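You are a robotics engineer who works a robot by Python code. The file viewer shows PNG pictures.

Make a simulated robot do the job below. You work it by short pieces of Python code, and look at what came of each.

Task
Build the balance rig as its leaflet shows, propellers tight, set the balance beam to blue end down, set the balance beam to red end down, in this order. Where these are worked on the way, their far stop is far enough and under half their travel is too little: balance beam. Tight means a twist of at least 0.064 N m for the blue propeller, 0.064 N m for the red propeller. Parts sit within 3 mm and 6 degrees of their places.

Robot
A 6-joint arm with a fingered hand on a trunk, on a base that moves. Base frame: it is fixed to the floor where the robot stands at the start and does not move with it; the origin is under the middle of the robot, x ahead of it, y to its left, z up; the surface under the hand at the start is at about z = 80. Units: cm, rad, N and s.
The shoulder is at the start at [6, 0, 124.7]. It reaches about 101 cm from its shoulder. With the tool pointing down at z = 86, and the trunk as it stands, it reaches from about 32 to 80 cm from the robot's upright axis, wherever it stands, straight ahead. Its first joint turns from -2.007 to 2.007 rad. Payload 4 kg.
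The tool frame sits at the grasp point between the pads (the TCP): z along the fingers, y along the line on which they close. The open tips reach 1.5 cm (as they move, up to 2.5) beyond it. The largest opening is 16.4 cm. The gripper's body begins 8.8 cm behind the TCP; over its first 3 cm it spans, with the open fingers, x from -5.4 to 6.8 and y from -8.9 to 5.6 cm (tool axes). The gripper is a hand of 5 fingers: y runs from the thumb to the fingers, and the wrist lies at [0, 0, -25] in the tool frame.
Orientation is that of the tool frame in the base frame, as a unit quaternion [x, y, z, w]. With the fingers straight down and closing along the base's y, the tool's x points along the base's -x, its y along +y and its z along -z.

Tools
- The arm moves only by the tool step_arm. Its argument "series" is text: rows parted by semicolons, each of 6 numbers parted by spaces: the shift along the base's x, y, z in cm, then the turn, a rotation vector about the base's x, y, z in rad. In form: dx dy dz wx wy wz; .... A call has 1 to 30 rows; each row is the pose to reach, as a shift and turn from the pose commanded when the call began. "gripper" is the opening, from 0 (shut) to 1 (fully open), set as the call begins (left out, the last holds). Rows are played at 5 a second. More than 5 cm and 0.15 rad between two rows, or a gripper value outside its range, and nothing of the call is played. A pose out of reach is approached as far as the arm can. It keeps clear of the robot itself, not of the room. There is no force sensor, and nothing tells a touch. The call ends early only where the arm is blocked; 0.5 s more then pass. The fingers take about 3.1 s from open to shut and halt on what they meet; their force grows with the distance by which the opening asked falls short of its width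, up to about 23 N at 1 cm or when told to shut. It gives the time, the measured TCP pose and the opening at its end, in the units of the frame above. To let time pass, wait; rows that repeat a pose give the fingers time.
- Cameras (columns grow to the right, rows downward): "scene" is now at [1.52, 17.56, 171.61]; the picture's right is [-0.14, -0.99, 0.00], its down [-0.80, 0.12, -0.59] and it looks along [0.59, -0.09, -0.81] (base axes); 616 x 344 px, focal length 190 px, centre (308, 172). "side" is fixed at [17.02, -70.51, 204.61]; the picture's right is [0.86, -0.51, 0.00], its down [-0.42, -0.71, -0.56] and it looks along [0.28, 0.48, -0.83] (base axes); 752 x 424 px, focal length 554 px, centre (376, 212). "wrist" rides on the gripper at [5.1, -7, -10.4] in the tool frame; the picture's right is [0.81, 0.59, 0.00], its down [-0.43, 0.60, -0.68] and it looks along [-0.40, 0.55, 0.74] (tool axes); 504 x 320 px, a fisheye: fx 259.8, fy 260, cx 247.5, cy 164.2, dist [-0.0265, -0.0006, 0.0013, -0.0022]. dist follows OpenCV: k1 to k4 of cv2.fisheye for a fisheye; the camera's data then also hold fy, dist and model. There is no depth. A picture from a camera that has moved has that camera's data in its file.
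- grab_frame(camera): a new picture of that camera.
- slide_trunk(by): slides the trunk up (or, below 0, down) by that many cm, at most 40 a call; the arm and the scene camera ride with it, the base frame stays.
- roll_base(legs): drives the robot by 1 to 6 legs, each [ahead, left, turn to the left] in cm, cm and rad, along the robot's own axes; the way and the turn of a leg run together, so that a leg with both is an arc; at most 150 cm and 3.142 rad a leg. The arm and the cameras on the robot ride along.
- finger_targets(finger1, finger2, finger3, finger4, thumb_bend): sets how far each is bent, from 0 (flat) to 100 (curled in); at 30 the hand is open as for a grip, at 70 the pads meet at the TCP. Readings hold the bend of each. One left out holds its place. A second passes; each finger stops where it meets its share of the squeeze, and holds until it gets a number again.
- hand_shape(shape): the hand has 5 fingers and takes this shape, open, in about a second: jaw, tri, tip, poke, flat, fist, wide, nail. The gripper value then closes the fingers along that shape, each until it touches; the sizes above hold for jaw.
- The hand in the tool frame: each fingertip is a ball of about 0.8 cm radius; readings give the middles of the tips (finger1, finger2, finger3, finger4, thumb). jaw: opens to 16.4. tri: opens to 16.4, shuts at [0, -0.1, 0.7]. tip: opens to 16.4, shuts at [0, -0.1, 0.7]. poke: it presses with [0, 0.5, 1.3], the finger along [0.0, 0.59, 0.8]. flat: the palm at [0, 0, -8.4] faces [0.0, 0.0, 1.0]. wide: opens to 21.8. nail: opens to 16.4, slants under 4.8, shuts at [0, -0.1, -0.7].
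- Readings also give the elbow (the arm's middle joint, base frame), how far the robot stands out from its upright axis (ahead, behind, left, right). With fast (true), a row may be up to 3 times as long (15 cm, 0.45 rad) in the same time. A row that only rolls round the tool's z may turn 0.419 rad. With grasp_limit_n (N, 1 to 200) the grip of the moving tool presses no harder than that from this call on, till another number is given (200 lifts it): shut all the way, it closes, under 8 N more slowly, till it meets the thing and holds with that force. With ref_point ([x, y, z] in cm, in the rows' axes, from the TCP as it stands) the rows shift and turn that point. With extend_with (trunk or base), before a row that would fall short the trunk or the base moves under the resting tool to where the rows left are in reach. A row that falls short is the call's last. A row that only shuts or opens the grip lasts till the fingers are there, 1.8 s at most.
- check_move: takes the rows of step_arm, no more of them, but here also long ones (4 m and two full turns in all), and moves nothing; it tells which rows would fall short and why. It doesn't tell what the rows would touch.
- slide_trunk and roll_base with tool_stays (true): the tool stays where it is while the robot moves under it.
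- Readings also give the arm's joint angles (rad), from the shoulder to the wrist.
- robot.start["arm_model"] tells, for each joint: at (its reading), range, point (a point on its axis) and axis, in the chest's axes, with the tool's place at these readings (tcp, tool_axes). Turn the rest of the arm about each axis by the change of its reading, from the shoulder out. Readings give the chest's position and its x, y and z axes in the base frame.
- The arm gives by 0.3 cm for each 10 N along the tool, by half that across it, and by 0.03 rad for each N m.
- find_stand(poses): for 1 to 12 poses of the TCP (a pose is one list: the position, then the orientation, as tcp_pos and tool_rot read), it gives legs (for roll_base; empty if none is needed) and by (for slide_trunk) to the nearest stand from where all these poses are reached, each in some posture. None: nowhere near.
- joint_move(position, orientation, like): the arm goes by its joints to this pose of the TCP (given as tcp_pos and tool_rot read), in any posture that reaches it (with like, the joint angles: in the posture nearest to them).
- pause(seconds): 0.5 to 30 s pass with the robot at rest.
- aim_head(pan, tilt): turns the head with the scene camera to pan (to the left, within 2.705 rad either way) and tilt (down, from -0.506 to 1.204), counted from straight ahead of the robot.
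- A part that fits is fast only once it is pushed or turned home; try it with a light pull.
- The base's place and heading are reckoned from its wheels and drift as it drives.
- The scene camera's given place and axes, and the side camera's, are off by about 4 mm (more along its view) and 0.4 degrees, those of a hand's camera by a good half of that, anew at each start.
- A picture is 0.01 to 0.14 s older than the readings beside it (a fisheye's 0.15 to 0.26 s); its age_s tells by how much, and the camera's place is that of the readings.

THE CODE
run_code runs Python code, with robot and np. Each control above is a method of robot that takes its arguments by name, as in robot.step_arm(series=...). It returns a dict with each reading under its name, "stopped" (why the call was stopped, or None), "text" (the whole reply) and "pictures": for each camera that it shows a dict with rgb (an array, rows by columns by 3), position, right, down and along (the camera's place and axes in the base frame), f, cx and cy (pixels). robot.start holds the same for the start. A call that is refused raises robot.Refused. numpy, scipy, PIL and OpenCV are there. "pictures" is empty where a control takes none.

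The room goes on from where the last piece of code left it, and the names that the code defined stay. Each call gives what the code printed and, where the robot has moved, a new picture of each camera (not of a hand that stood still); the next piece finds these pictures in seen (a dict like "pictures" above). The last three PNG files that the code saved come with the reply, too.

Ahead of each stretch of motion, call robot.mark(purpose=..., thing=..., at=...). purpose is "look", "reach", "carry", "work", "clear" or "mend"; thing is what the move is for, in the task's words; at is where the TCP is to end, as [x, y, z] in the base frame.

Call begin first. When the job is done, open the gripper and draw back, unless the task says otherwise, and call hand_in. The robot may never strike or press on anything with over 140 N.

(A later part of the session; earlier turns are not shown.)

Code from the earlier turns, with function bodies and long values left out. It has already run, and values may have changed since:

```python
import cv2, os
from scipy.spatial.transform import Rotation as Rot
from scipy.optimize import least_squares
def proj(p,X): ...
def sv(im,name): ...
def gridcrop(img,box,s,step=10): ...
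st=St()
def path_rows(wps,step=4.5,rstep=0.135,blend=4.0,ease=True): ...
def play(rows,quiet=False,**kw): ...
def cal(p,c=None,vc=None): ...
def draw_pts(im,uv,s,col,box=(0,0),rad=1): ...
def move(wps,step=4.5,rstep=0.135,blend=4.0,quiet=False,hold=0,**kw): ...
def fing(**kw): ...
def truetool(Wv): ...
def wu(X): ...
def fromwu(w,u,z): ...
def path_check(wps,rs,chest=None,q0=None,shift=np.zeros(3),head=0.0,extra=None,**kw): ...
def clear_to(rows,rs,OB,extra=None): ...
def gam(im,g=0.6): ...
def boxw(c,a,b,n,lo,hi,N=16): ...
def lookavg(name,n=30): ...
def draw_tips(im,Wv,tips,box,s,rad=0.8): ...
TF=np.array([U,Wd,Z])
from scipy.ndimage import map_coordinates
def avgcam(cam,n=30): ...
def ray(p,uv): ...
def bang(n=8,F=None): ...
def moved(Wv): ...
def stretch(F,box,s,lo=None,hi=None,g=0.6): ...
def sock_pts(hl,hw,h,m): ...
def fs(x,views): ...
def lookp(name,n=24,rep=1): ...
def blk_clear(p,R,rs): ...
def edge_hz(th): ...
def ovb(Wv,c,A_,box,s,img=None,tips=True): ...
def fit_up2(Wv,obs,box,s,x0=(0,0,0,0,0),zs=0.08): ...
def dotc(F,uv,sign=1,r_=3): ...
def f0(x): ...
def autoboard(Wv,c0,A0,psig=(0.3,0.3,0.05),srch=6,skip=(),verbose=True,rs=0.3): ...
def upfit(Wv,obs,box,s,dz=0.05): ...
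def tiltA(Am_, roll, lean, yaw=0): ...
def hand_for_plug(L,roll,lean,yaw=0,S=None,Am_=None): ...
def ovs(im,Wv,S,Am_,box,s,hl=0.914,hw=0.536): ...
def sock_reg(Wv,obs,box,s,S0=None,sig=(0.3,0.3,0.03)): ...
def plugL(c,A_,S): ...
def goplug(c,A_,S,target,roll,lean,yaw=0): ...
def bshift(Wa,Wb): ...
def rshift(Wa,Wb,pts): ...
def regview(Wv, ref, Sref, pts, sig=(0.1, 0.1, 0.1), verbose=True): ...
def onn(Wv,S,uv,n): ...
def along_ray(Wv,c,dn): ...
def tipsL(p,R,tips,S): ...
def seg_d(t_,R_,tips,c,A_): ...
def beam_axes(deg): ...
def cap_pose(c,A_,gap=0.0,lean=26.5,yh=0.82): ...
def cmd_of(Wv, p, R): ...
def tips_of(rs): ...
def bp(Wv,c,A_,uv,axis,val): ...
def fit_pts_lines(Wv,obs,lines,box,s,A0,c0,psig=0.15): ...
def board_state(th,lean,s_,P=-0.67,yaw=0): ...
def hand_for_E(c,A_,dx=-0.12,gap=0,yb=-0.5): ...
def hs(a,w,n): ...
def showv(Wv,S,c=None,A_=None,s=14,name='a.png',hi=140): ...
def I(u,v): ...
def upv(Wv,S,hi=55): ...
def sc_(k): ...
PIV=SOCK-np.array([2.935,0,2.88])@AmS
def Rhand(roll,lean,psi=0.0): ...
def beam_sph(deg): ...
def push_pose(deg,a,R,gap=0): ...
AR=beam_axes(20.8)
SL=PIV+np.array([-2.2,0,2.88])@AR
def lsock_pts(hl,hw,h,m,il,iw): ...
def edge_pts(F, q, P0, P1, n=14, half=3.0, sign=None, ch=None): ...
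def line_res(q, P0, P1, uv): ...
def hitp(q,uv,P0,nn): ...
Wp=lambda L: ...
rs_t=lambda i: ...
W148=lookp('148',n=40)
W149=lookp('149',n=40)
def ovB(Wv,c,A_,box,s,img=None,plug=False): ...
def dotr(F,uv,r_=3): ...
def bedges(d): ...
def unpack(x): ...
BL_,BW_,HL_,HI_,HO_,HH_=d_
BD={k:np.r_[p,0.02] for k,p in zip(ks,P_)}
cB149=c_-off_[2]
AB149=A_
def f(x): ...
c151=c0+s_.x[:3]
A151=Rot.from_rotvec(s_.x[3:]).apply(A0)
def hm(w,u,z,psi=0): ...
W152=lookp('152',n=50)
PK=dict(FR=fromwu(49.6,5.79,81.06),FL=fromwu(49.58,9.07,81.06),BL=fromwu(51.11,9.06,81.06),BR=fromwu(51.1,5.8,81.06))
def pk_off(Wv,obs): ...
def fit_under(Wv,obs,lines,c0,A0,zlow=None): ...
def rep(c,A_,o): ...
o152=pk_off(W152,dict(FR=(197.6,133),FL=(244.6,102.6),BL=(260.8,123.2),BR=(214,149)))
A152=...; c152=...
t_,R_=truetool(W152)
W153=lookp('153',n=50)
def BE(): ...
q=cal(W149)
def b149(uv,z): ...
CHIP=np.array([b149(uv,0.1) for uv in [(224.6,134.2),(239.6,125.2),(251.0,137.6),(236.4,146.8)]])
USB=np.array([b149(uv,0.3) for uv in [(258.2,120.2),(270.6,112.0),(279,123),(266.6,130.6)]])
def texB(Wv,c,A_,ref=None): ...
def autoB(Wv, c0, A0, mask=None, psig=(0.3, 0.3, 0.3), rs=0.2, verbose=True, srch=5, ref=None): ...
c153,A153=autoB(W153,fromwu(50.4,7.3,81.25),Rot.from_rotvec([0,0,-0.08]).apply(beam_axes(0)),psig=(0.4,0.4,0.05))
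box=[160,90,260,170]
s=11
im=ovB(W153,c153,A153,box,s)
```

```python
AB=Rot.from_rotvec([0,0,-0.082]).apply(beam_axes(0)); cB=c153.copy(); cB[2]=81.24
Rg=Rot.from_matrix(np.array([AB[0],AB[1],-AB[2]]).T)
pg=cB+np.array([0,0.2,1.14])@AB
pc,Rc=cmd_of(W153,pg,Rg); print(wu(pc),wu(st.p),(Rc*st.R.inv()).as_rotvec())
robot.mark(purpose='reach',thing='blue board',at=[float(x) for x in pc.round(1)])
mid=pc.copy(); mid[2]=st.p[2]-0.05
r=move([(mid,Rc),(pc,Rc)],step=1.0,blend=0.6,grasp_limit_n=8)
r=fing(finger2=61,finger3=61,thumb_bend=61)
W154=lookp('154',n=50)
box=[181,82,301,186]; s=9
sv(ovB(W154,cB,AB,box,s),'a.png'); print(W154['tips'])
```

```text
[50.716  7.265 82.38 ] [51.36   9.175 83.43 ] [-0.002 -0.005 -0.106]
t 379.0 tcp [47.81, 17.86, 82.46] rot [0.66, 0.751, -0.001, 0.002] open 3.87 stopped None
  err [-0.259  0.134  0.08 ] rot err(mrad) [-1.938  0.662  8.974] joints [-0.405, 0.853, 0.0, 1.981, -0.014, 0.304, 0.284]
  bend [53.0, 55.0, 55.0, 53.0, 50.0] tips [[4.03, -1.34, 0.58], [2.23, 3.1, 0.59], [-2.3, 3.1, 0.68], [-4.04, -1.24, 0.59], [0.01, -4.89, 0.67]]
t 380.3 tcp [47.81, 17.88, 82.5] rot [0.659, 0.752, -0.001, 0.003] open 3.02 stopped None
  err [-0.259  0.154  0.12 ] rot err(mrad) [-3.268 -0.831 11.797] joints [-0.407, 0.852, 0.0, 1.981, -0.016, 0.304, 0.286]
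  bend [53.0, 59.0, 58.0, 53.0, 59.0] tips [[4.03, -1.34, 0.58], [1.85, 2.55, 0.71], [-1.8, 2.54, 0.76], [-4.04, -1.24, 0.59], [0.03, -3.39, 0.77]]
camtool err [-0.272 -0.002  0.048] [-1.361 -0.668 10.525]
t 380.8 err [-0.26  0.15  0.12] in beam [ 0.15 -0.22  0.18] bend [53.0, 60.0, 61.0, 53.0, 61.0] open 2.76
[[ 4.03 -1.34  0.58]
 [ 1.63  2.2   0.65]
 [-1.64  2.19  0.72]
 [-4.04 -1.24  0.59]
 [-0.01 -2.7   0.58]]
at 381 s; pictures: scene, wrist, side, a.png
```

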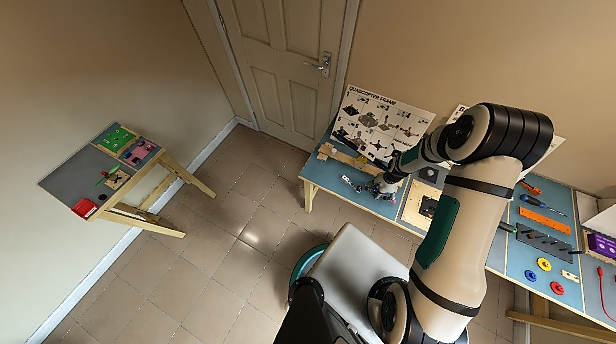

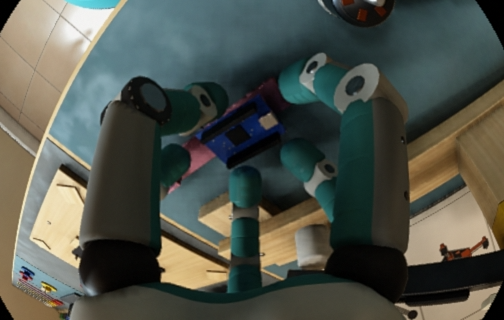

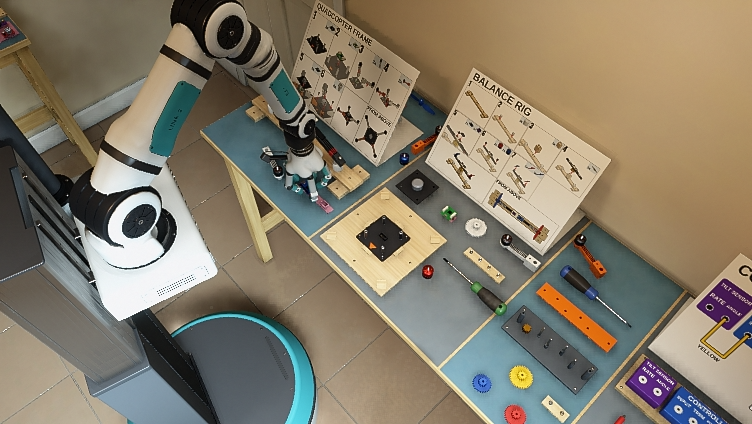

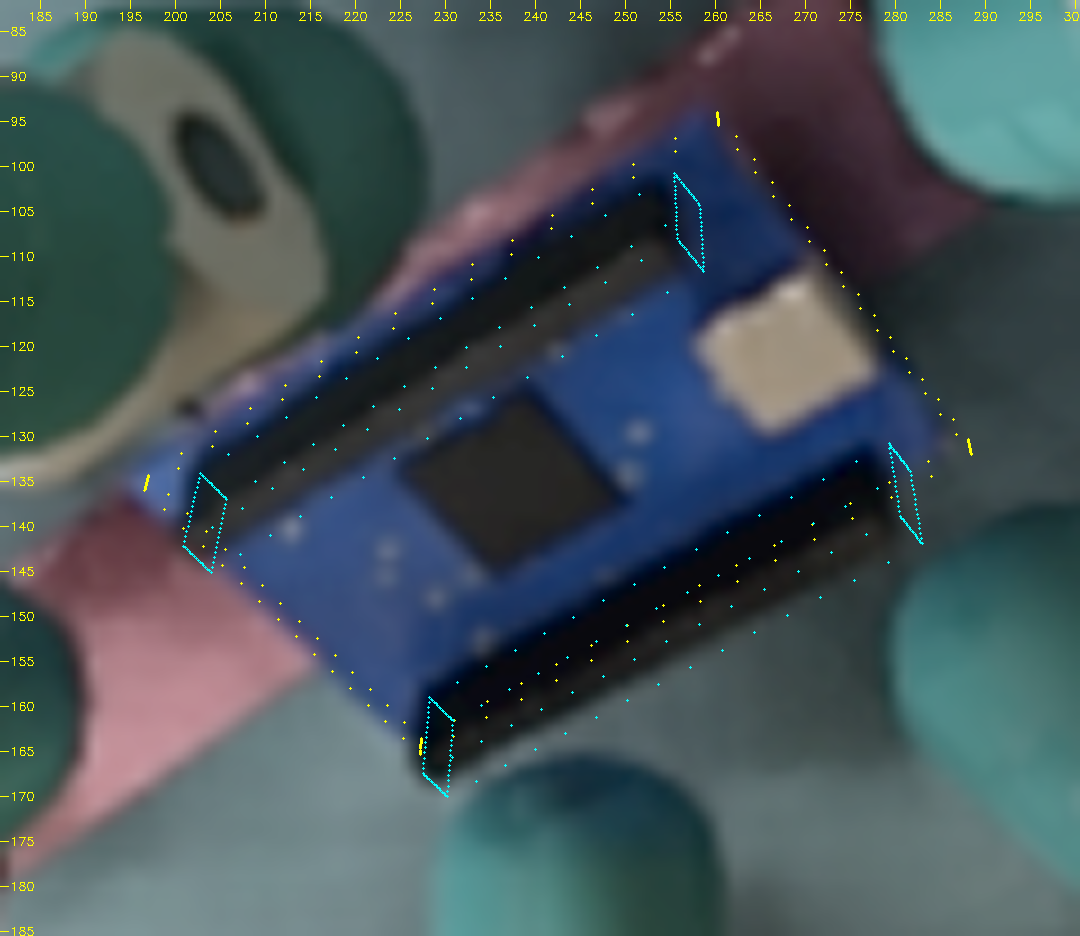

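```python
c154,A154=autoB(W154,cB,AB,psig=(0.3,0.3,0.05))
def inT(Wv,c,A_):
    t_,R_=truetool(Wv); cT_=R_.inv().apply(c-t_); AT_=R_.inv().apply(A_)
    print('board in tool',cT_.round(3),'yaw,roll,lean',np.degrees([AT_[0,1],AT_[0,2],AT_[1,2]]).round(2))
    if 'tips' in Wv: print('tips in board',((Wv['tips']-cT_)@AT_.T).round(2).tolist())
    return cT_,AT_
cT154,AT154=inT(W154,c154,A154)
c_,A_=autoB(W149,cB149,AB149); inT(W149,c_,A_)
im=ovB(W154,c154,A154,box,s); draw_tips(im,W154,W154['tips'],box,s); sv(im,'a.png')
```

```text
shift [-0.036 -0.055 -0.034] turn(board axes, deg) [ 0.48 -0.09 -0.25] rms 0.53
board in tool [-0.031 -0.258  1.174] yaw,roll,lean [ 0.32 -0.13  0.63]
tips in board [[4.06, -1.11, 0.57], [1.68, 2.44, 0.55], [-1.59, 2.45, 0.48], [-4.01, -0.97, 0.58], [0.01, -2.45, 0.57]]
shift [0. 0. 0.] turn(board axes, deg) [0. 0. 0.] rms 0.0
board in tool [-0.018 -0.226  1.121] yaw,roll,lean [-0.64  0.34 -0.26]
tips in board [[4.06, -1.07, 0.57], [2.53, 3.7, 0.57], [-2.57, 3.58, 0.49], [-4.01, -1.06, 0.51], [-0.0, -3.91, 0.44]]
at 381 s; pictures: a.png
```

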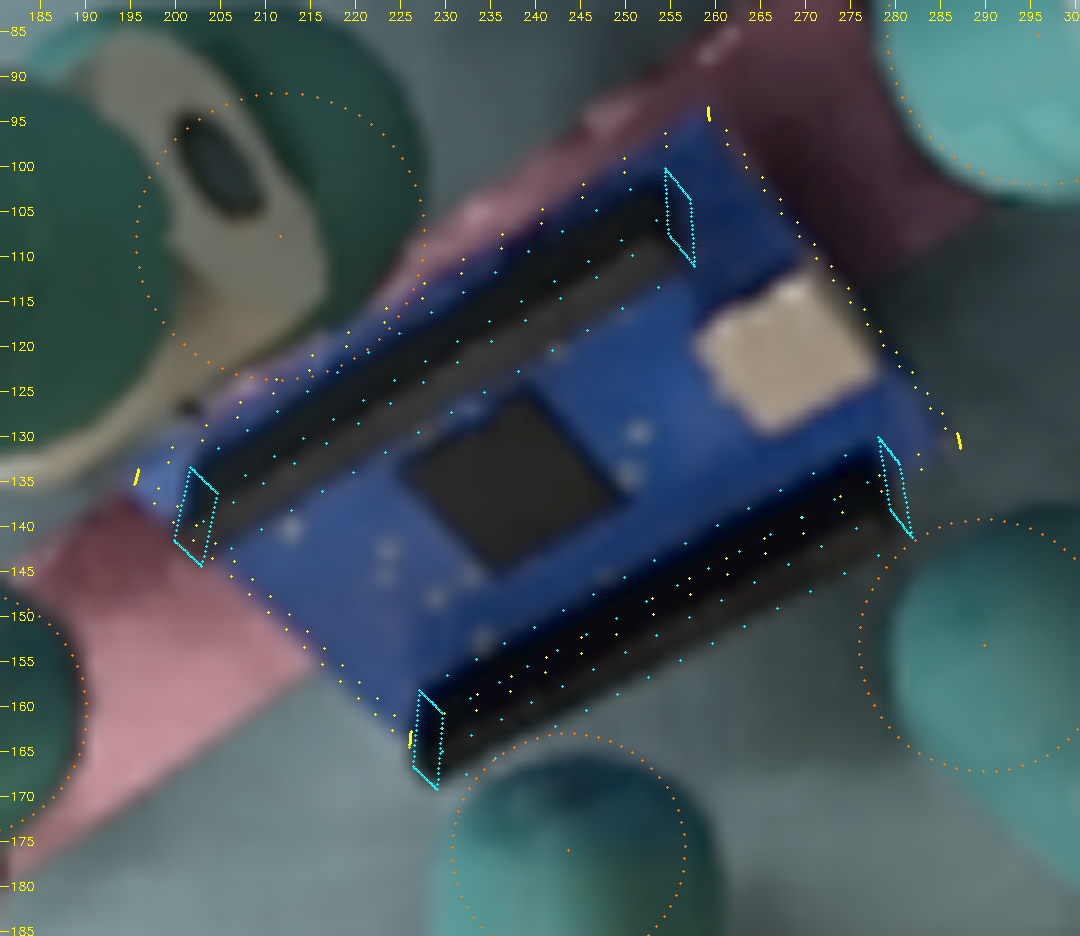

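```python
r=fing(finger2=66,finger3=66,thumb_bend=64)
W155=lookp('155',n=50)
W155b=lookavg('155',30); print(np.abs(W155b['F']-W155['F']).mean())
c155,A155=autoB(W155,c154,A154,psig=(0.3,0.3,0.1),mask=lambda uv,P,g: ~((P[:,1]<-1.1)&(P[:,0]<0.3)))
cT155,AT155=inT(W155,c155,A155)
im=ovB(W155,c155,A155,box,s); draw_tips(im,W155,W155['tips'],box,s); sv(im,'a.png')
```

```text
t 382.1 tcp [47.66, 17.78, 82.43] rot [0.659, 0.752, -0.002, 0.002] open 2.6 stopped None
  err [-0.409  0.054  0.05 ] rot err(mrad) [-3.438  1.993 11.793] joints [-0.407, 0.852, 0.0, 1.983, -0.016, 0.305, 0.286]
  bend [53.0, 63.0, 62.0, 53.0, 64.0] tips [[4.03, -1.34, 0.58], [1.3, 1.77, 0.8], [-1.28, 1.84, 0.78], [-4.04, -1.24, 0.59], [0.03, -2.03, 0.72]]
camtool err [-0.371 -0.115  0.231] [-1.512 -2.29   9.022]
t 382.6 err [-0.37  0.07  0.04] in beam [ 0.13 -0.35  0.09] bend [53.0, 63.0, 62.0, 53.0, 63.0] open 2.6
camtool err [-0.371 -0.115  0.231] [-1.512 -2.29   9.022]
1.5163883101851854
shift [0.079 0.096 0.219] turn(board axes, deg) [3.97 0.13 3.67] rms 0.83
board in tool [ 0.047 -0.161  0.955] yaw,roll,lean [-3.42 -0.46  4.67]
tips in board [[4.05, -0.96, 0.27], [1.14, 1.98, 0.31], [-1.44, 1.9, 0.34], [-4.01, -1.35, 0.29], [0.1, -1.89, 0.19]]
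at 383 s; pictures: scene, wrist, side, a.png
```

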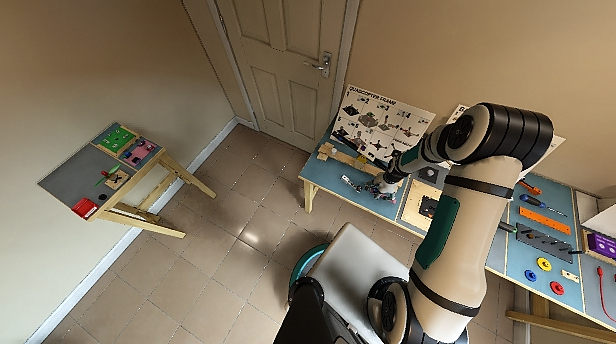

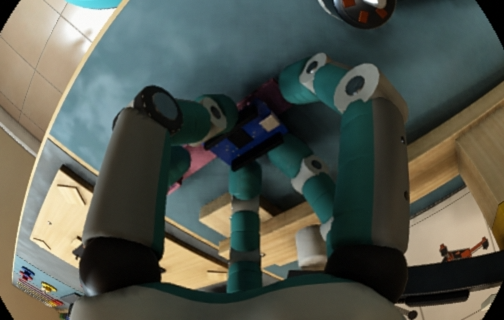

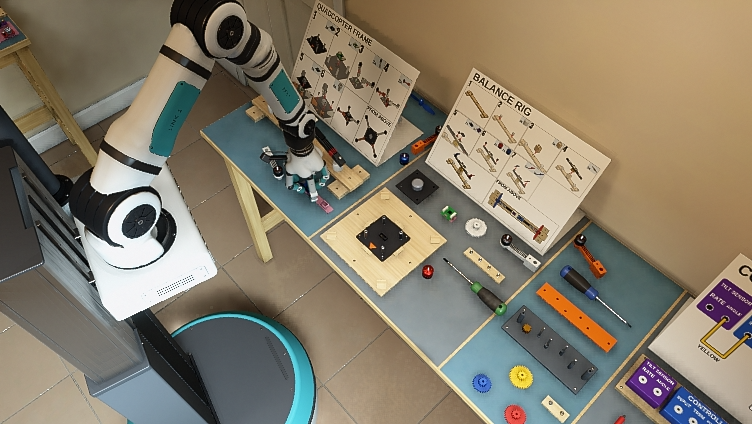

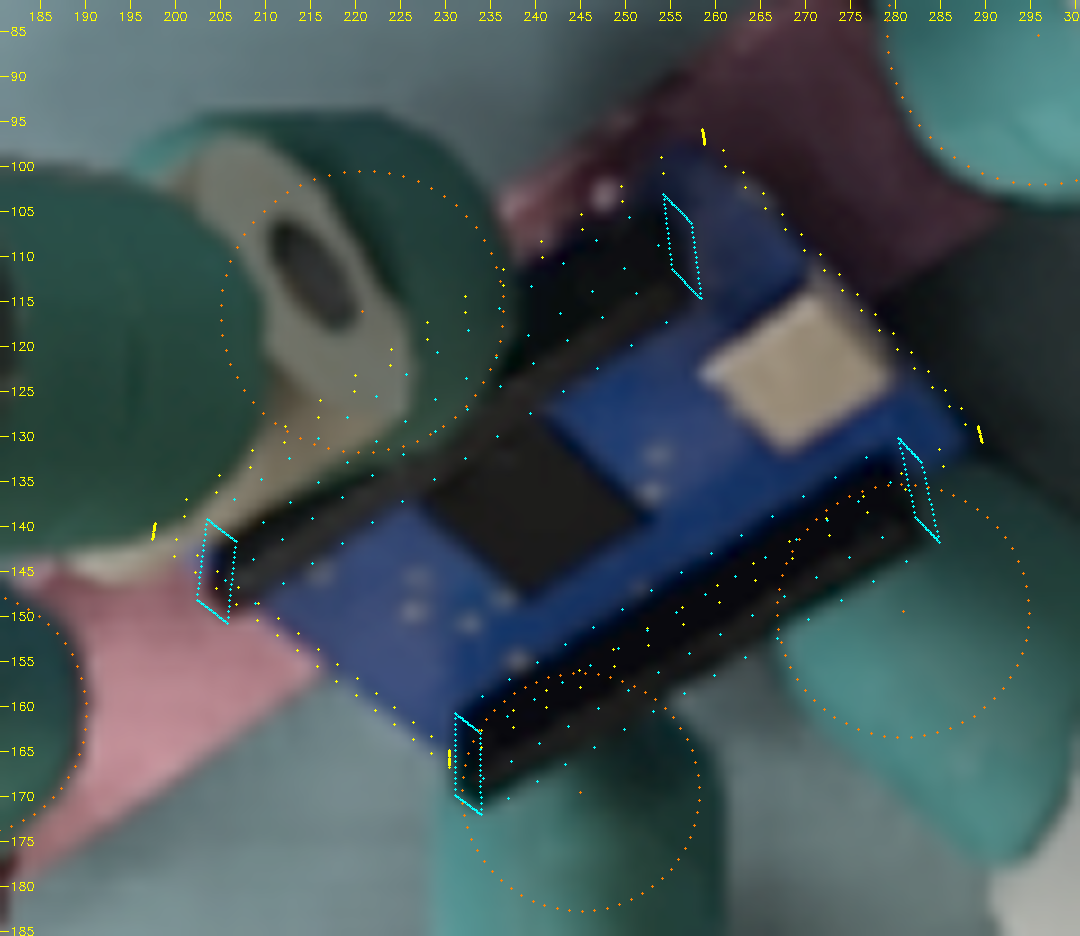

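```python
robot.mark(purpose='carry',thing='blue board',at=[float(x) for x in (SL+2.0*AR[2]).round(1)])
r=play([(st.p+np.array([0,0,z]),st.R) for z in (0.3,0.8,1.5,2.0)])
W156=lookp('156',n=60)
t_,R_=truetool(W156)
MB=lambda uv,P,g: ~((P[:,1]<-1.1)&(P[:,0]<0.4))
c156,A156=autoB(W156,t_+R_.apply(cT155),R_.apply(AT155),psig=(0.3,0.3,0.1),mask=MB)
cT156,AT156=inT(W156,c156,A156)
im=ovB(W156,c156,A156,box,s); sv(im,'b.png'); sv(stretch(W156['F'],box,s,lo=0,hi=90,g=0.6),'a.png')
```

```text
t 383.8 tcp [47.74, 17.94, 84.44] rot [0.659, 0.752, -0.001, 0.003] open 2.6 stopped None
  err [-0.329  0.214  0.06 ] rot err(mrad) [-3.268 -0.831 11.797] joints [-0.408, 0.801, 0.0, 2.005, -0.014, 0.332, 0.286]
  bend [53.0, 63.0, 62.0, 53.0, 63.0] tips [[4.03, -1.34, 0.58], [1.22, 1.79, 0.84], [-1.43, 1.93, 0.93], [-4.04, -1.24, 0.59], [-0.01, -1.99, 0.55]]
camtool err [-0.371  0.152  0.13 ] [ 0.536 -1.987  9.802]
t 384.3 err [-0.34  0.2   0.05] in beam [ 0.24 -0.29  0.14] bend [53.0, 63.0, 62.0, 53.0, 63.0] open 2.6
shift [-0.032  0.094 -0.105] turn(board axes, deg) [ 1.33  1.61 -0.91] rms 0.79
board in tool [ 0.021 -0.074  1.068] yaw,roll,lean [-2.37 -1.97  6.01]
tips in board [[4.07, -1.13, 0.23], [1.13, 1.88, 0.39], [-1.53, 1.91, 0.39], [-3.99, -1.39, 0.47], [0.07, -1.96, 0.31]]
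at 384 s; pictures: scene, wrist, side, b.png, a.png
```

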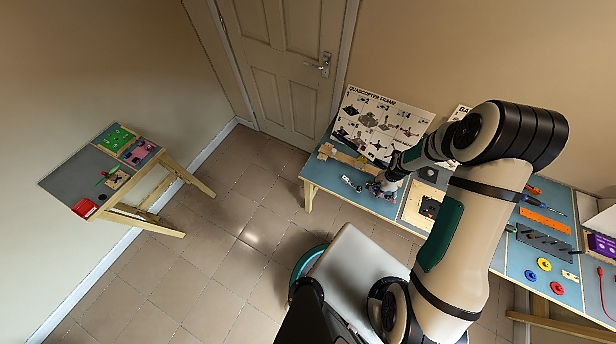

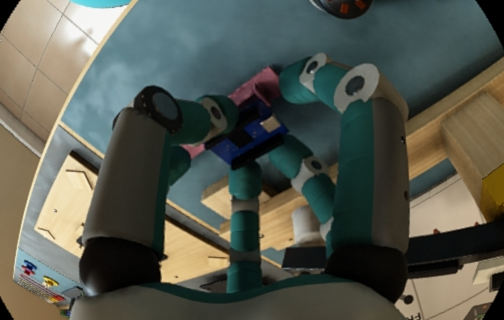

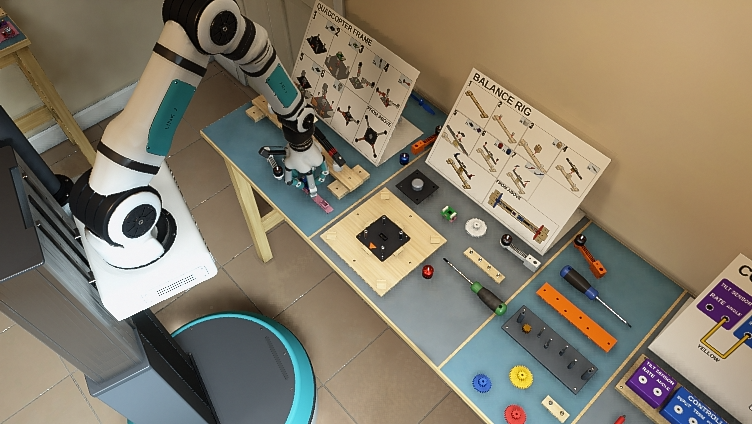

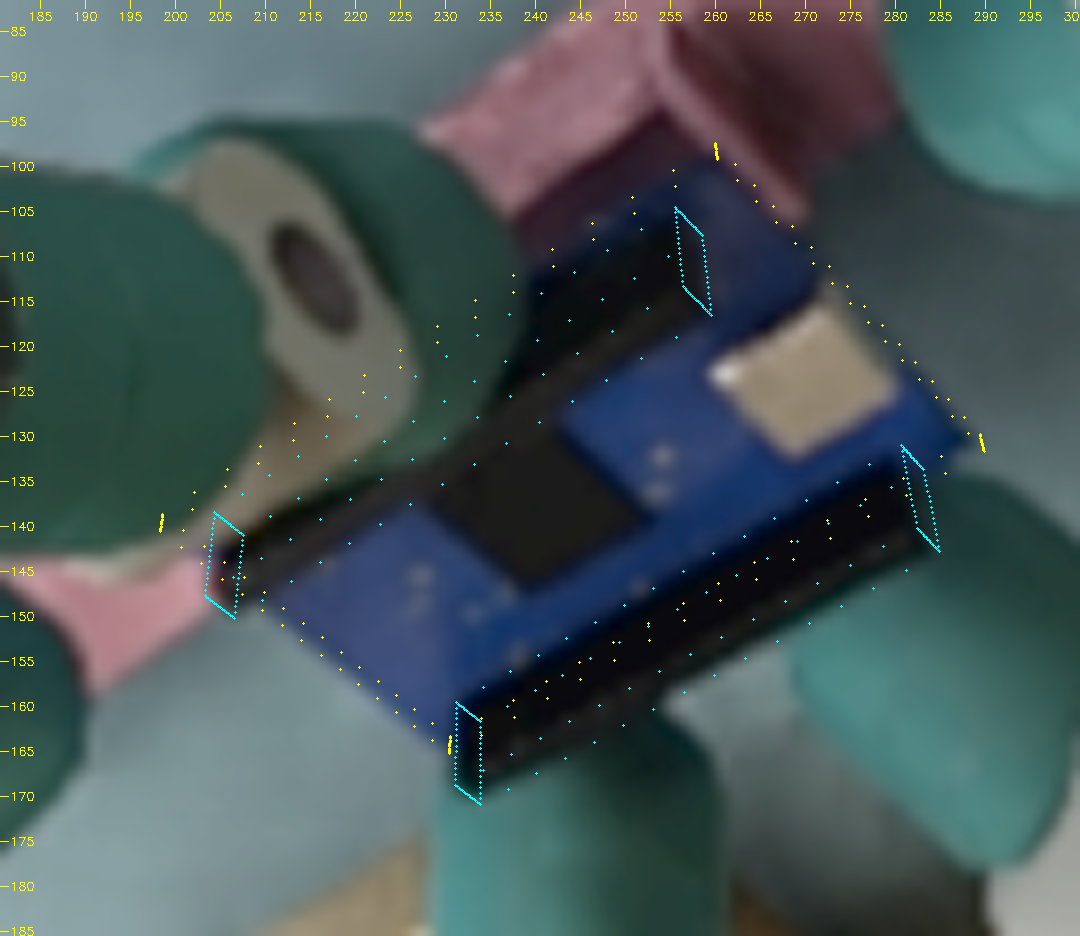

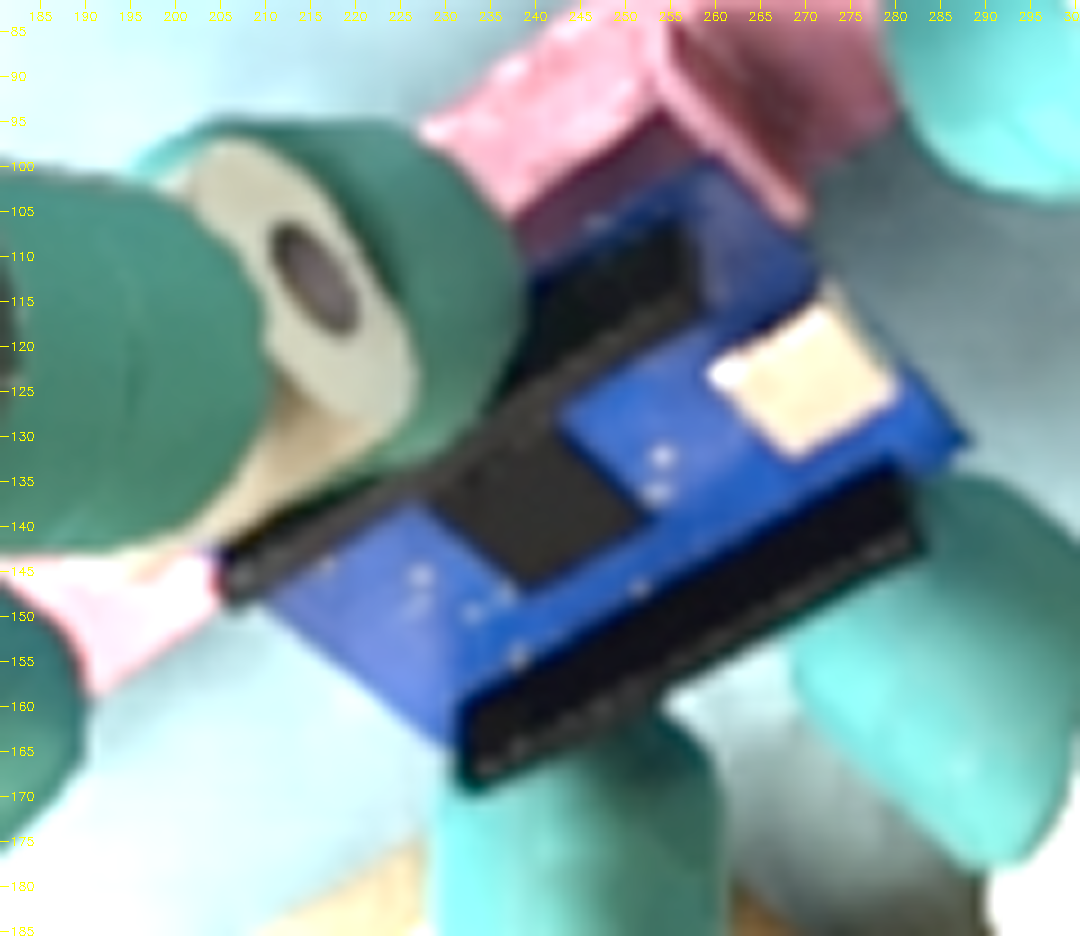

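```python
def BEDG():
    L,W_,hl,hi,ho,hh=BL_,BW_,HL_,HI_,HO_,HH_
    ch=CHIP; us=USB
    # name: (P0,P1,channel)
    return {'pcbL1':([L,-1.2,0],[L,-.65,0],'b'),'pcbL2':([L,.7,0],[L,1.2,0],'b'),'pcbR':([-L,-.1,0],[-L,.9,0],'r'),
     'fhFb':([0.7,-ho,0],[1.65,-ho,0],'b'),'fhBtL':([0.65,-hi,hh],[1.6,-hi,hh],'b'),'fhBtR':([-1.5,-hi,hh],[-.75,-hi,hh],'b'),'fhL':([hl-.03,-ho,.1],[hl-.03,-hi,hh-.1],'b'),
     'bhFb':([-1.6,hi,0],[1.6,hi,0],'b'),'bhBt':([-1.6,ho,hh],[1.6,ho,hh],'g'),'bhR':([-hl-.03,hi,.1],[-hl-.03,hi,hh-.1],'b'),
     'chL':(ch[1]*.55+ch[2]*.45,ch[1]*.1+ch[2]*.9,'b'),'chB':(ch[2]*.85+ch[3]*.15,ch[2]*.15+ch[3]*.85,'b'),'chR':(ch[3]*.9+ch[0]*.1,ch[3]*.4+ch[0]*.6,'b'),
     'usF':(us[0]*.8+us[1]*.2,us[0]*.2+us[1]*.8,'r'),'usB':(us[3]*.8+us[2]*.2,us[3]*.2+us[2]*.8,'r'),'usR':(us[0]*.8+us[3]*.2,us[0]*.2+us[3]*.8,'r')}
def chan(F,k):
    Y=F@np.array([.299,.587,.114]); return Y
def edgesB(Wv,c,A_,half=2.0,skip=()):
    q=cal(Wv); Y=chan(Wv['F'],0); out={}
    for k,(a_,b_,ch) in BEDG().items():
        if k in skip: continue
        P0,P1=c+np.array(a_)@A_,c+np.array(b_)@A_; n=max(3,int(np.linalg.norm(P1-P0)/0.2))
        out[k]=edge_pts(Wv['F'],q,P0,P1,n=n,half=half,ch=Y,sign=ESG.get(k))
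    return out
ESG={}; EB={}
def fitB(Wv,c0,A0,psig=(0.3,0.3,0.15),skip=(),verbose=True,dots='abcdefghi',it=3):
    q=cal(Wv); c,A_=c0,A0; E=BEDG()
    for i in range(it):
        ed=edgesB(Wv,c,A_,half=2.5 if i==0 else 1.3,skip=skip); dd={k:dotr(Wv['F'],proj(q,c+BD[k]@A_)[0]) for k in dots}
        rays={k:(np.array([ray(q,e[0]) for e in v]),np.clip(np.array([e[1] for e in v])/8,0.05,1)) for k,v in ed.items()}
        def f(x):
            A_=Rot.from_rotvec(x[3:]).apply(A0); c=c0+x[:3]@A0; out=[]
            for k,(d,w_) in rays.items():
                nn=np.cross(c+np.array(E[k][0])@A_-q['position'],c+np.array(E[k][1])@A_-q['position']); nn/=np.linalg.norm(nn)
                out.append((260*d@nn-EB.get(k,0))*w_/0.35/np.sqrt(max(len(d)/4,1)))
            for k in dots: out.append((proj(q,c+BD[k]@A_)[0]-dd[k])/0.3)
            return np.r_[np.concatenate(out),x[:3]/np.array(psig),x[3:]/0.3]
        s_=least_squares(f,np.zeros(6),loss='soft_l1'); c=c0+s_.x[:3]@A0; A_=Rot.from_rotvec(s_.x[3:]).apply(A0)
    cov=np.linalg.inv(s_.jac.T@s_.jac); sd=np.sqrt(np.diag(cov))
    res={k:round(float(np.median([line_res(q,c+np.array(E[k][0])@A_,c+np.array(E[k][1])@A_,e[0]) for e in v])-EB.get(k,0)),2) for k,v in ed.items()}
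    if verbose: print('shift',s_.x[:3].round(3),'turn',np.degrees(A0@s_.x[3:]).round(2),'sd',sd[:3].round(2),np.degrees(sd[3:]).round(1),'\n  res',res)
    return c,A_
# calibrate signs and biases on the flat views
Y=chan(W149['F'],0); q=cal(W149)
for k,(a_,b_,ch) in BEDG().items():
    P0,P1=cB149+np.array(a_)@AB149,cB149+np.array(b_)@AB149
    sp=np.mean([e[1] for e in edge_pts(W149['F'],q,P0,P1,n=5,half=1.3,ch=Y,sign=1)]); sm=np.mean([e[1] for e in edge_pts(W149['F'],q,P0,P1,n=5,half=1.3,ch=Y,sign=-1)])
    ESG[k]=1 if sp>sm else -1
    if k.startswith('pcb'): ESG[k]=None
E=BEDG(); bs=[]
for W_,c_,A_ in [(W149,cB149,AB149),(W154,c154,Rot.from_rotvec([0,0,-0.082+0.004]).apply(beam_axes(0)))]:
    ed=edgesB(W_,c_,A_,half=1.8); bs.append({k:float(np.median([line_res(cal(W_),c_+np.array(E[k][0])@A_,c_+np.array(E[k][1])@A_,e[0]) for e in v])) for k,v in ed.items()}); print({k:round(v,2) for k,v in bs[-1].items()})
EB={k:(bs[0][k]+bs[1][k])/2 for k in E}
for W_,c_,A_ in [(W149,cB149,AB149),(W154,c154,A154),(W155,c155,A155),(W156,c156,A156)]:
    c2,A2=fitB(W_,c_,A_); cT_,AT_=inT(W_,c2,A2)
c156,A156,cT156,AT156=c2,A2,cT_,AT_
sv(ovB(W156,c156,A156,box,s,img=stretch(W156['F'],box,s,lo=0,hi=90,g=0.6)),'b.png')
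```

```text
{'pcbL1': -0.8, 'pcbL2': 0.4, 'pcbR': 0.05, 'fhFb': -1.05, 'fhBtL': 0.25, 'fhBtR': 0.2, 'fhL': -0.7, 'bhFb': -0.35, 'bhBt': 0.0, 'bhR': 0.4, 'chL': -0.6, 'chB': -0.6, 'chR': -0.4, 'usF': -0.7, 'usB': -0.4, 'usR': 0.2}
{'pcbL1': -1.3, 'pcbL2': 0.7, 'pcbR': 0.25, 'fhFb': -1.8, 'fhBtL': 0.3, 'fhBtR': 0.2, 'fhL': -0.6, 'bhFb': -0.4, 'bhBt': -0.1, 'bhR': 0.6, 'chL': -0.5, 'chB': -0.6, 'chR': -0.6, 'usF': -0.1, 'usB': -0.2, 'usR': 0.3}
shift [-0.013  0.019 -0.032] turn [-0.   -0.05 -0.05] sd [0.02 0.03 0.05] [0.4 0.5 0.2] 
  res {'pcbL1': 0.23, 'pcbL2': -0.17, 'pcbR': -0.02, 'fhFb': 0.55, 'fhBtL': -0.15, 'fhBtR': 0.0, 'fhL': -0.06, 'bhFb': 0.07, 'bhBt': 0.06, 'bhR': 0.0, 'chL': -0.05, 'chB': 0.0, 'chR': 0.09, 'usF': -0.32, 'usB': -0.12, 'usR': -0.07}
board in tool [-0.031 -0.207  1.153] yaw,roll,lean [-0.6   0.4  -0.27]
tips in board [[4.07, -1.09, 0.61], [2.55, 3.68, 0.6], [-2.55, 3.56, 0.52], [-4.0, -1.07, 0.54], [0.01, -3.93, 0.47]]
shift [-0.018  0.017 -0.03 ] turn [-0.24 -0.2  -0.02] sd [0.03 0.04 0.06] [0.5 0.5 0.3] 
  res {'pcbL1': -0.17, 'pcbL2': -0.2, 'pcbR': -0.05, 'fhFb': 0.54, 'fhBtL': -0.23, 'fhBtR': 0.08, 'fhL': 0.16, 'bhFb': 0.06, 'bhBt': 0.05, 'bhR': -0.18, 'chL': -0.05, 'chB': -0.08, 'chR': -0.01, 'usF': 0.09, 'usB': 0.0, 'usR': -0.05}
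board in tool [-0.05  -0.242  1.204] yaw,roll,lean [0.34 0.07 0.39]
tips in board [[4.07, -1.13, 0.62], [1.69, 2.43, 0.57], [-1.58, 2.44, 0.5], [-4.0, -0.98, 0.6], [0.02, -2.46, 0.61]]
shift [-0.044  0.079 -0.1  ] turn [0.16 0.11 0.15] sd [0.03 0.04 0.06] [0.5 0.5 0.3] 
  res {'pcbL1': 1.04, 'pcbL2': -0.27, 'pcbR': -0.03, 'fhFb': 0.51, 'fhBtL': -0.15, 'fhBtR': -0.11, 'fhL': 0.05, 'bhFb': -0.0, 'bhBt': -0.04, 'bhR': -0.01, 'chL': -0.15, 'chB': 0.09, 'chR': 0.09, 'usF': -0.02, 'usB': -0.0, 'usR': 0.04}
board in tool [ 0.008 -0.088  1.062] yaw,roll,lean [-3.56 -0.58  4.83]
tips in board [[4.1, -1.03, 0.35], [1.18, 1.91, 0.41], [-1.4, 1.81, 0.45], [-3.96, -1.44, 0.39], [0.15, -1.97, 0.29]]
shift [0.013 0.004 0.002] turn [ 0.16 -0.17  0.09] sd [0.03 0.04 0.06] [0.4 0.4 0.3] 
  res {'pcbL1': 0.37, 'pcbL2': -0.6, 'pcbR': 0.04, 'fhFb': 0.1, 'fhBtL': -0.02, 'fhBtR': -0.2, 'fhL': -0.6, 'bhFb': 0.1, 'bhBt': -0.15, 'bhR': 0.09, 'chL': -0.14, 'chB': 0.12, 'chR': 0.1, 'usF': 0.09, 'usB': 0.09, 'usR': 0.06}
board in tool [ 0.034 -0.071  1.066] yaw,roll,lean [-2.47 -1.81  6.17]
tips in board [[4.06, -1.13, 0.24], [1.11, 1.88, 0.4], [-1.54, 1.9, 0.39], [-4.0, -1.4, 0.45], [0.05, -1.96, 0.3]]
at 384 s; pictures: b.png
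```

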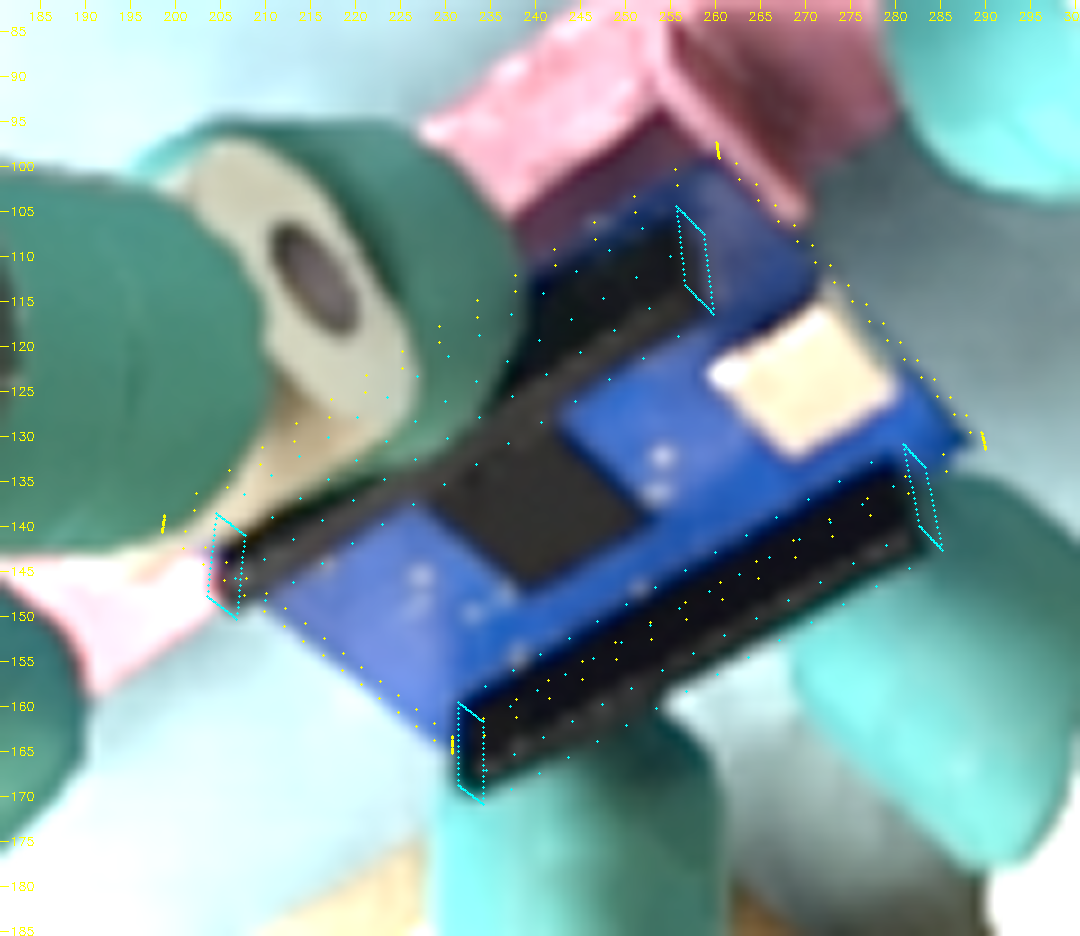

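```python
SL0=SL+np.array([0.08,-0.1,-0.08])@AR
def hand_for_B(cT_,AT_,S,Am_,L,roll=0,lean=0,yaw=0):
    Ab=tiltA(Am_,roll,lean,yaw); R=Rot.from_matrix(Ab.T@AT_); return S+np.array(L)@Am_-R.apply(cT_-0.91*AT_[2]),R
ph,Rh=hand_for_B(cT156,AT156,SL0,AR,[0,0.25,1.5])
pc,Rc=cmd_of(W156,ph,Rh); print(wu(pc),(Rc*st.R.inv()).as_rotvec())
sl=lambda t: Rot.from_rotvec((Rc*st.R.inv()).as_rotvec()*t)*st.R
wps=[(fromwu(51.0,8.0,91),sl(0.25)),(fromwu(54.0,11.5,98.6),sl(0.75)),(pc+np.array([0,-1.5,1.6])@AR,sl(1)),(pc,Rc)]
rows=path_rows(wps,step=3.5,blend=2.5); L,D=beam_sph(20.8)
rs=[4.2,2.2,2.3,4.2,2.0]; print(len(rows),clear_to(rows,rs,np.vstack([L,D])))
BS=np.array([[x,y,1.0,0.5] for x in(-1.8,0,1.8) for y in(-1.1,1.0)]+[[x,-0.1,1.7,0.35] for x in(-1,0,1)])
OB=np.vstack([L,D]); print([round((np.linalg.norm((p+R.apply(BS[:,:3]))[:,None]-OB[None,:,:3],axis=2)-BS[:,None,3]-OB[None,:,3]).min(),1) for p,R in rows])
path_check(wps,rs,step=3.5,blend=2.5)
```

```text
[60.603 16.553 97.627] [ 0.347 -0.037  0.017]
8 [3.3 4.9 5.6 5.4 5.3 4.1 2.5 1.3]
[np.float64(7.5), np.float64(6.9), np.float64(6.8), np.float64(5.8), np.float64(5.6), np.float64(4.4), np.float64(2.3), np.float64(1.2)]
8 rows; ik ok True hand {'wall': 34.7, 'table': 4.7, 'quad': 13.8, 'rig': 29.4} arm {'wall': 37.9, 'table': 27.3, 'quad': 26.3, 'rig': 39.0} 
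  q end [-0.39   0.658  0.     1.81   0.575  0.583 -0.217] qmin [-0.39   0.517  0.     1.81   0.054  0.357 -0.22 ] qmax [-0.353  0.763  0.     2.06   0.575  0.583  0.214]
at 384 s; pictures: none, as the robot has not moved
```

```python
r=move(wps,step=3.0,blend=2.5)
r=fing(finger1=35)
W157=lookp('157',n=60)
t_,R_=truetool(W157)
c157,A157=fitB(W157,t_+R_.apply(cT156),R_.apply(AT156)); cT157,AT157=inT(W157,c157,A157)
box=[181,62,311,182]; s=8
im=ovB(W157,c157,A157,box,s,plug=True); sv(ovs(im,W157,SL0,AR,box,s,hl=1.42,hw=0.525),'b.png'); sv(stretch(W157['F'],box,s,lo=0,hi=130,g=0.6),'a.png'); print(bang())
```

```text
t 386.5 tcp [55.32, 29.0, 97.75] rot [0.645, 0.745, 0.141, -0.099] open 2.6 stopped None
  err [-0.472  0.121  0.123] rot err(mrad) [-0.906 -1.11   6.486] joints [-0.401, 0.642, 0.0, 1.827, 0.583, 0.579, -0.227]
  bend [53.0, 63.0, 62.0, 53.0, 63.0] tips [[4.03, -1.34, 0.58], [1.22, 1.79, 0.84], [-1.43, 1.93, 0.93], [-4.04, -1.24, 0.59], [-0.01, -1.99, 0.55]]
t 387.6 tcp [55.32, 28.99, 97.73] rot [0.645, 0.745, 0.141, -0.099] open 3.85 stopped None
  err [-0.472  0.111  0.103] rot err(mrad) [-0.906 -1.11   6.486] joints [-0.4, 0.642, 0.0, 1.829, 0.585, 0.578, -0.229]
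  bend [46.0, 63.0, 62.0, 53.0, 64.0] tips [[5.42, -1.68, 0.81], [1.32, 1.59, 0.98], [-1.34, 1.8, 0.8], [-4.04, -1.24, 0.59], [0.03, -2.15, 0.61]]
camtool err [-0.393 -0.039  0.169] [ 2.536 -0.512  5.621]
t 388.1 err [-0.47  0.12  0.1 ] in beam [ 0.17 -0.44  0.17] bend [46.0, 63.0, 62.0, 53.0, 63.0] open 3.92
shift [ 0.03  -0.152 -0.065] turn [-1.51 -1.57  1.01] sd [0.03 0.04 0.06] [0.5 0.7 0.4] 
  res {'pcbL1': 0.74, 'pcbL2': -0.35, 'pcbR': 0.02, 'fhFb': 2.29, 'fhBtL': 3.06, 'fhBtR': -0.3, 'fhL': -0.22, 'bhFb': 0.12, 'bhBt': 0.03, 'bhR': 0.54, 'chL': -0.17, 'chB': 0.05, 'chR': 0.08, 'usF': 3.34, 'usB': 3.56, 'usR': -0.18}
board in tool [ 0.059 -0.229  1.113] yaw,roll,lean [-3.62 -0.34  4.64]
tips in board [[5.44, -1.13, 0.18], [1.14, 1.88, 0.28], [-1.52, 1.9, 0.48], [-4.02, -1.31, 0.44], [0.1, -1.95, 0.35]]
16.51
at 388 s; pictures: scene, wrist, side, b.png, a.png
```

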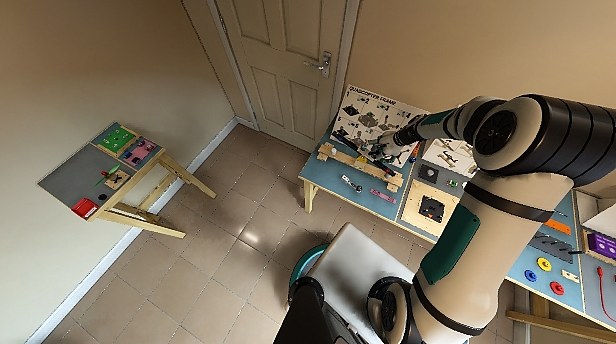

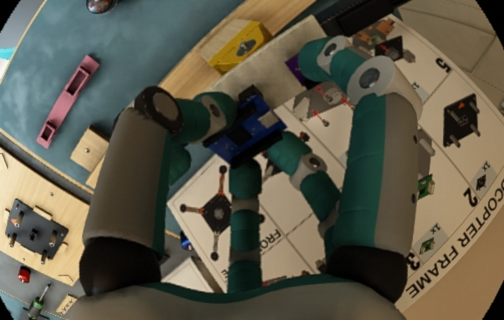

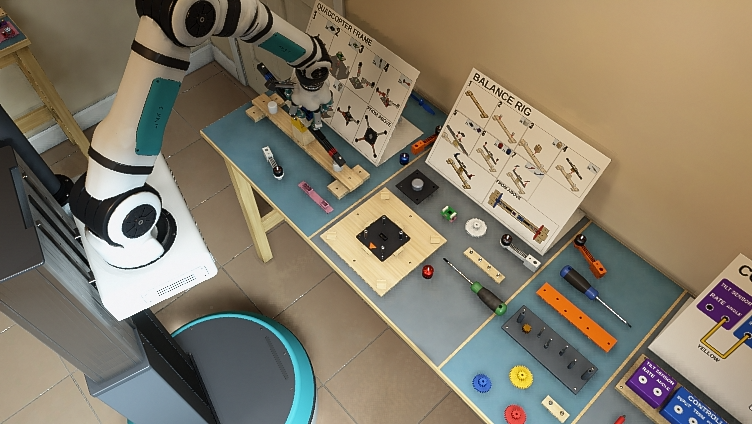

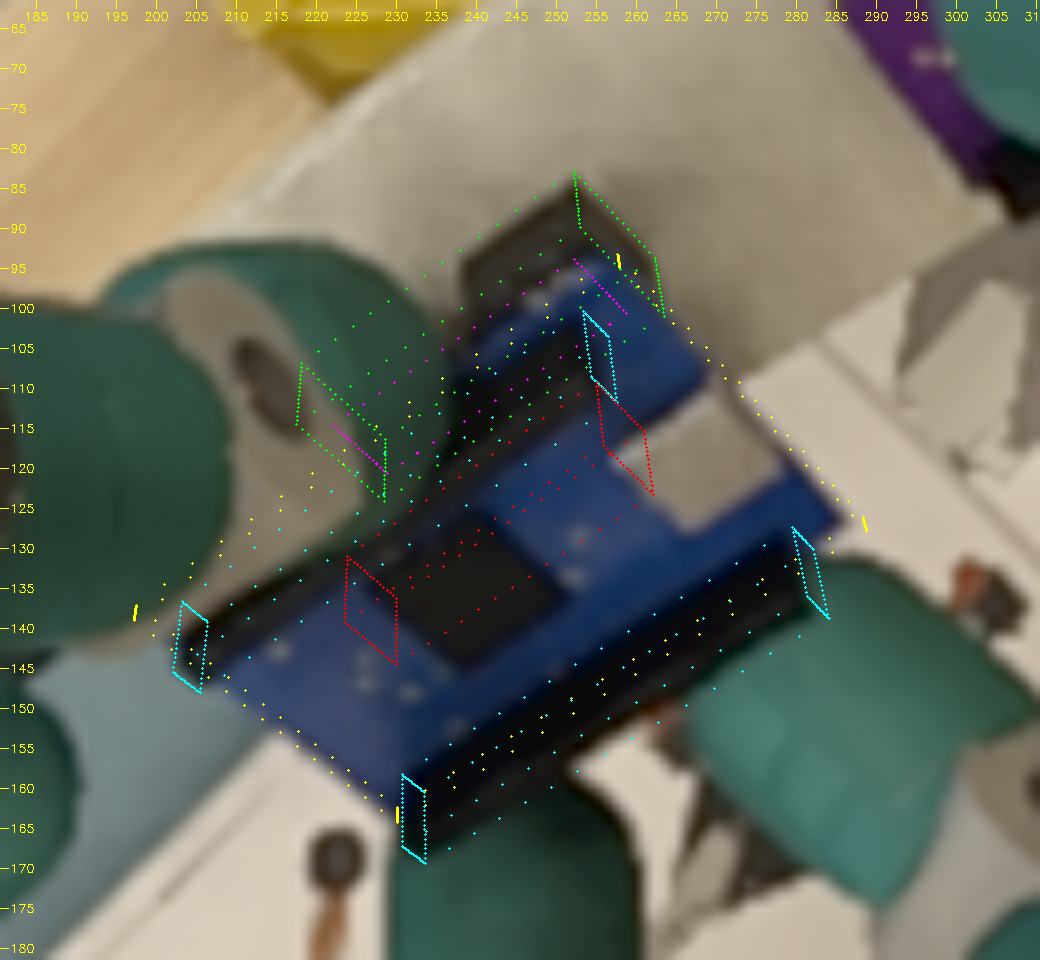

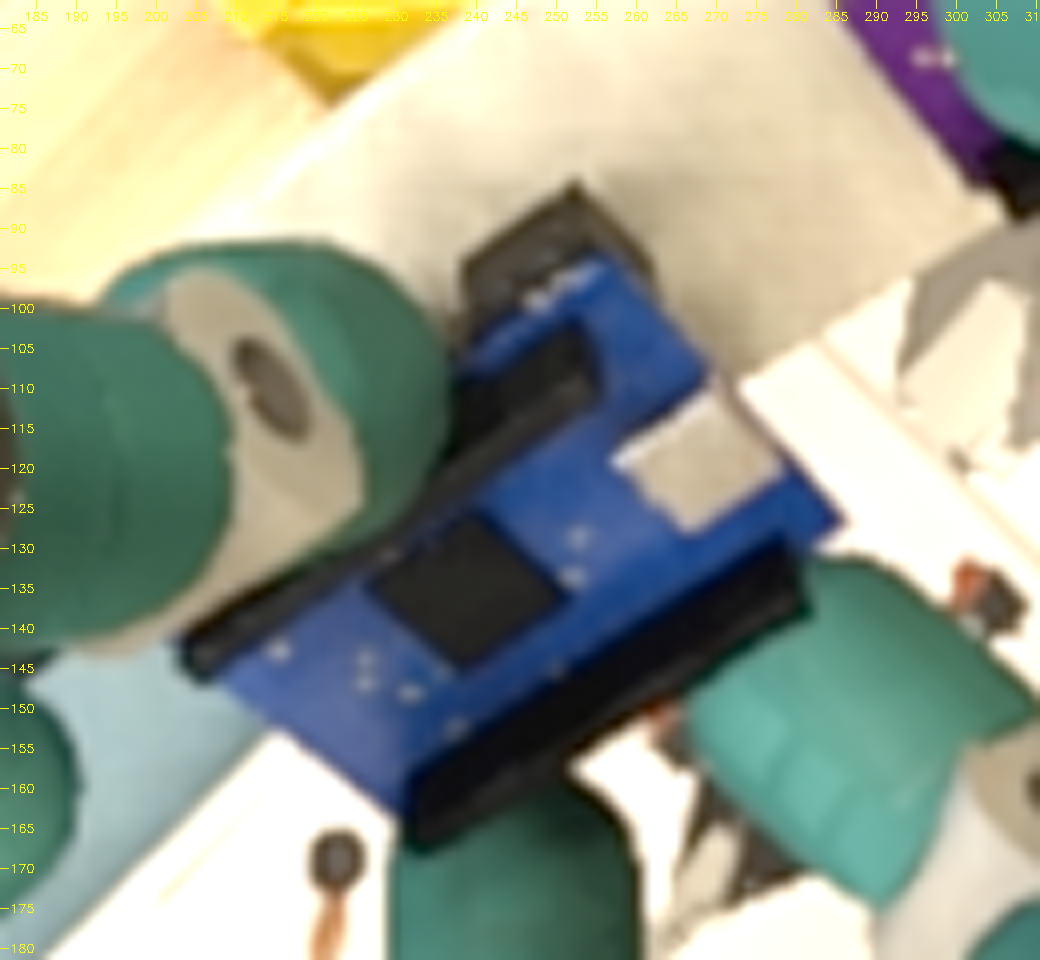

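```python
print(st.last['text'][:700])
def fitB2(Wv,cT_,AT_,verbose=True,**kw):
    t_,R_=truetool(Wv); c,A_=t_+R_.apply(cT_),R_.apply(AT_)
    c,A_=autoB(Wv,c,A_,psig=(0.3,0.3,0.1),mask=lambda uv,P,g: ~((P[:,1]<-1.1)&(P[:,0]<0.5))&~((g==0)&(P[:,1]<-0.2)),verbose=False)
    c,A_=fitB(Wv,c,A_,verbose=False,**kw); c,A_=fitB(Wv,c,A_,verbose=verbose,**kw); cT_,AT_=inT(Wv,c,A_); return c,A_,cT_,AT_
c157,A157,cT157,AT157=fitB2(W157,cT157,AT157)
im=ovB(W157,c157,A157,box,s,plug=True); sv(ovs(im,W157,SL0,AR,box,s,hl=1.42,hw=0.525),'b.png')
Sd=avgcam('side',20); b1=[245,55,375,200]; s1=7
im=gridcrop(gam(np.clip(Sd['F'],0,255),0.6),b1,s1,10)
draw_pts(im,proj(cal(Sd),boxw(PIV,*beam_axes(20.8),[-18.5,-.85,-.85],[18.5,.85,.85]))+np.array([-1.25,-.8]),s1,(255,0,0),b1,1); sv(im,'c.png')
```

```text
time: 388.1
tcp_pos: [55.32, 29.0, 97.73]
tool_rot: [0.645, 0.745, 0.141, -0.099]
opening: 3.92
shape: fingers
bend: [46.0, 63.0, 62.0, 53.0, 63.0]
fingertips: [[5.42, -1.68, 0.81], [1.32, 1.59, 0.98], [-1.34, 1.8, 0.8], [-4.04, -1.24, 0.59], [0.03, -2.15, 0.61]]
joint angles: [-0.4, 0.642, 0.0, 1.829, 0.585, 0.578, -0.229]
elbow: [28.34, 9.18, 150.42]
trunk travel left (down, up): [-77.5, 21.5]
robot x, y, heading: [0.11, -0.02, -0.003]
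stands out: [61.2, 31.1, 35.9, 30.8]
chest position: [0.22, 0.4, 124.7]
chest axes: [[1.0, -0.0055, -0.0016], [0.0055, 1.0, -0.0017], [0.0016, 0.0017, 1.0]]
head pan, tilt: [0.702, 1.1]
shift [-0.005  0.008 -0.012] turn [-0.05 -0.01 -0.02] sd [0.03 0.04 0.06] [0.4 0.5 0.4] 
  res {'pcbL1': 0.74, 'pcbL2': -0.49, 'pcbR': -0.03, 'fhFb': 0.11, 'fhBtL': -0.12, 'fhBtR': 0.02, 'fhL': -0.33, 'bhFb': 0.07, 'bhBt': -0.08, 'bhR': 0.8, 'chL': -0.14, 'chB': -0.1, 'chR': -0.02, 'usF': -0.01, 'usB': -0.0, 'usR': -0.05}
board in tool [ 0.001 -0.172  1.24 ] yaw,roll,lean [-4.16  0.58  3.71]
tips in board [[5.51, -1.14, 0.41], [1.18, 1.83, 0.39], [-1.49, 1.84, 0.54], [-3.96, -1.39, 0.52], [0.17, -2.01, 0.5]]
at 388 s; pictures: b.png, c.png
```

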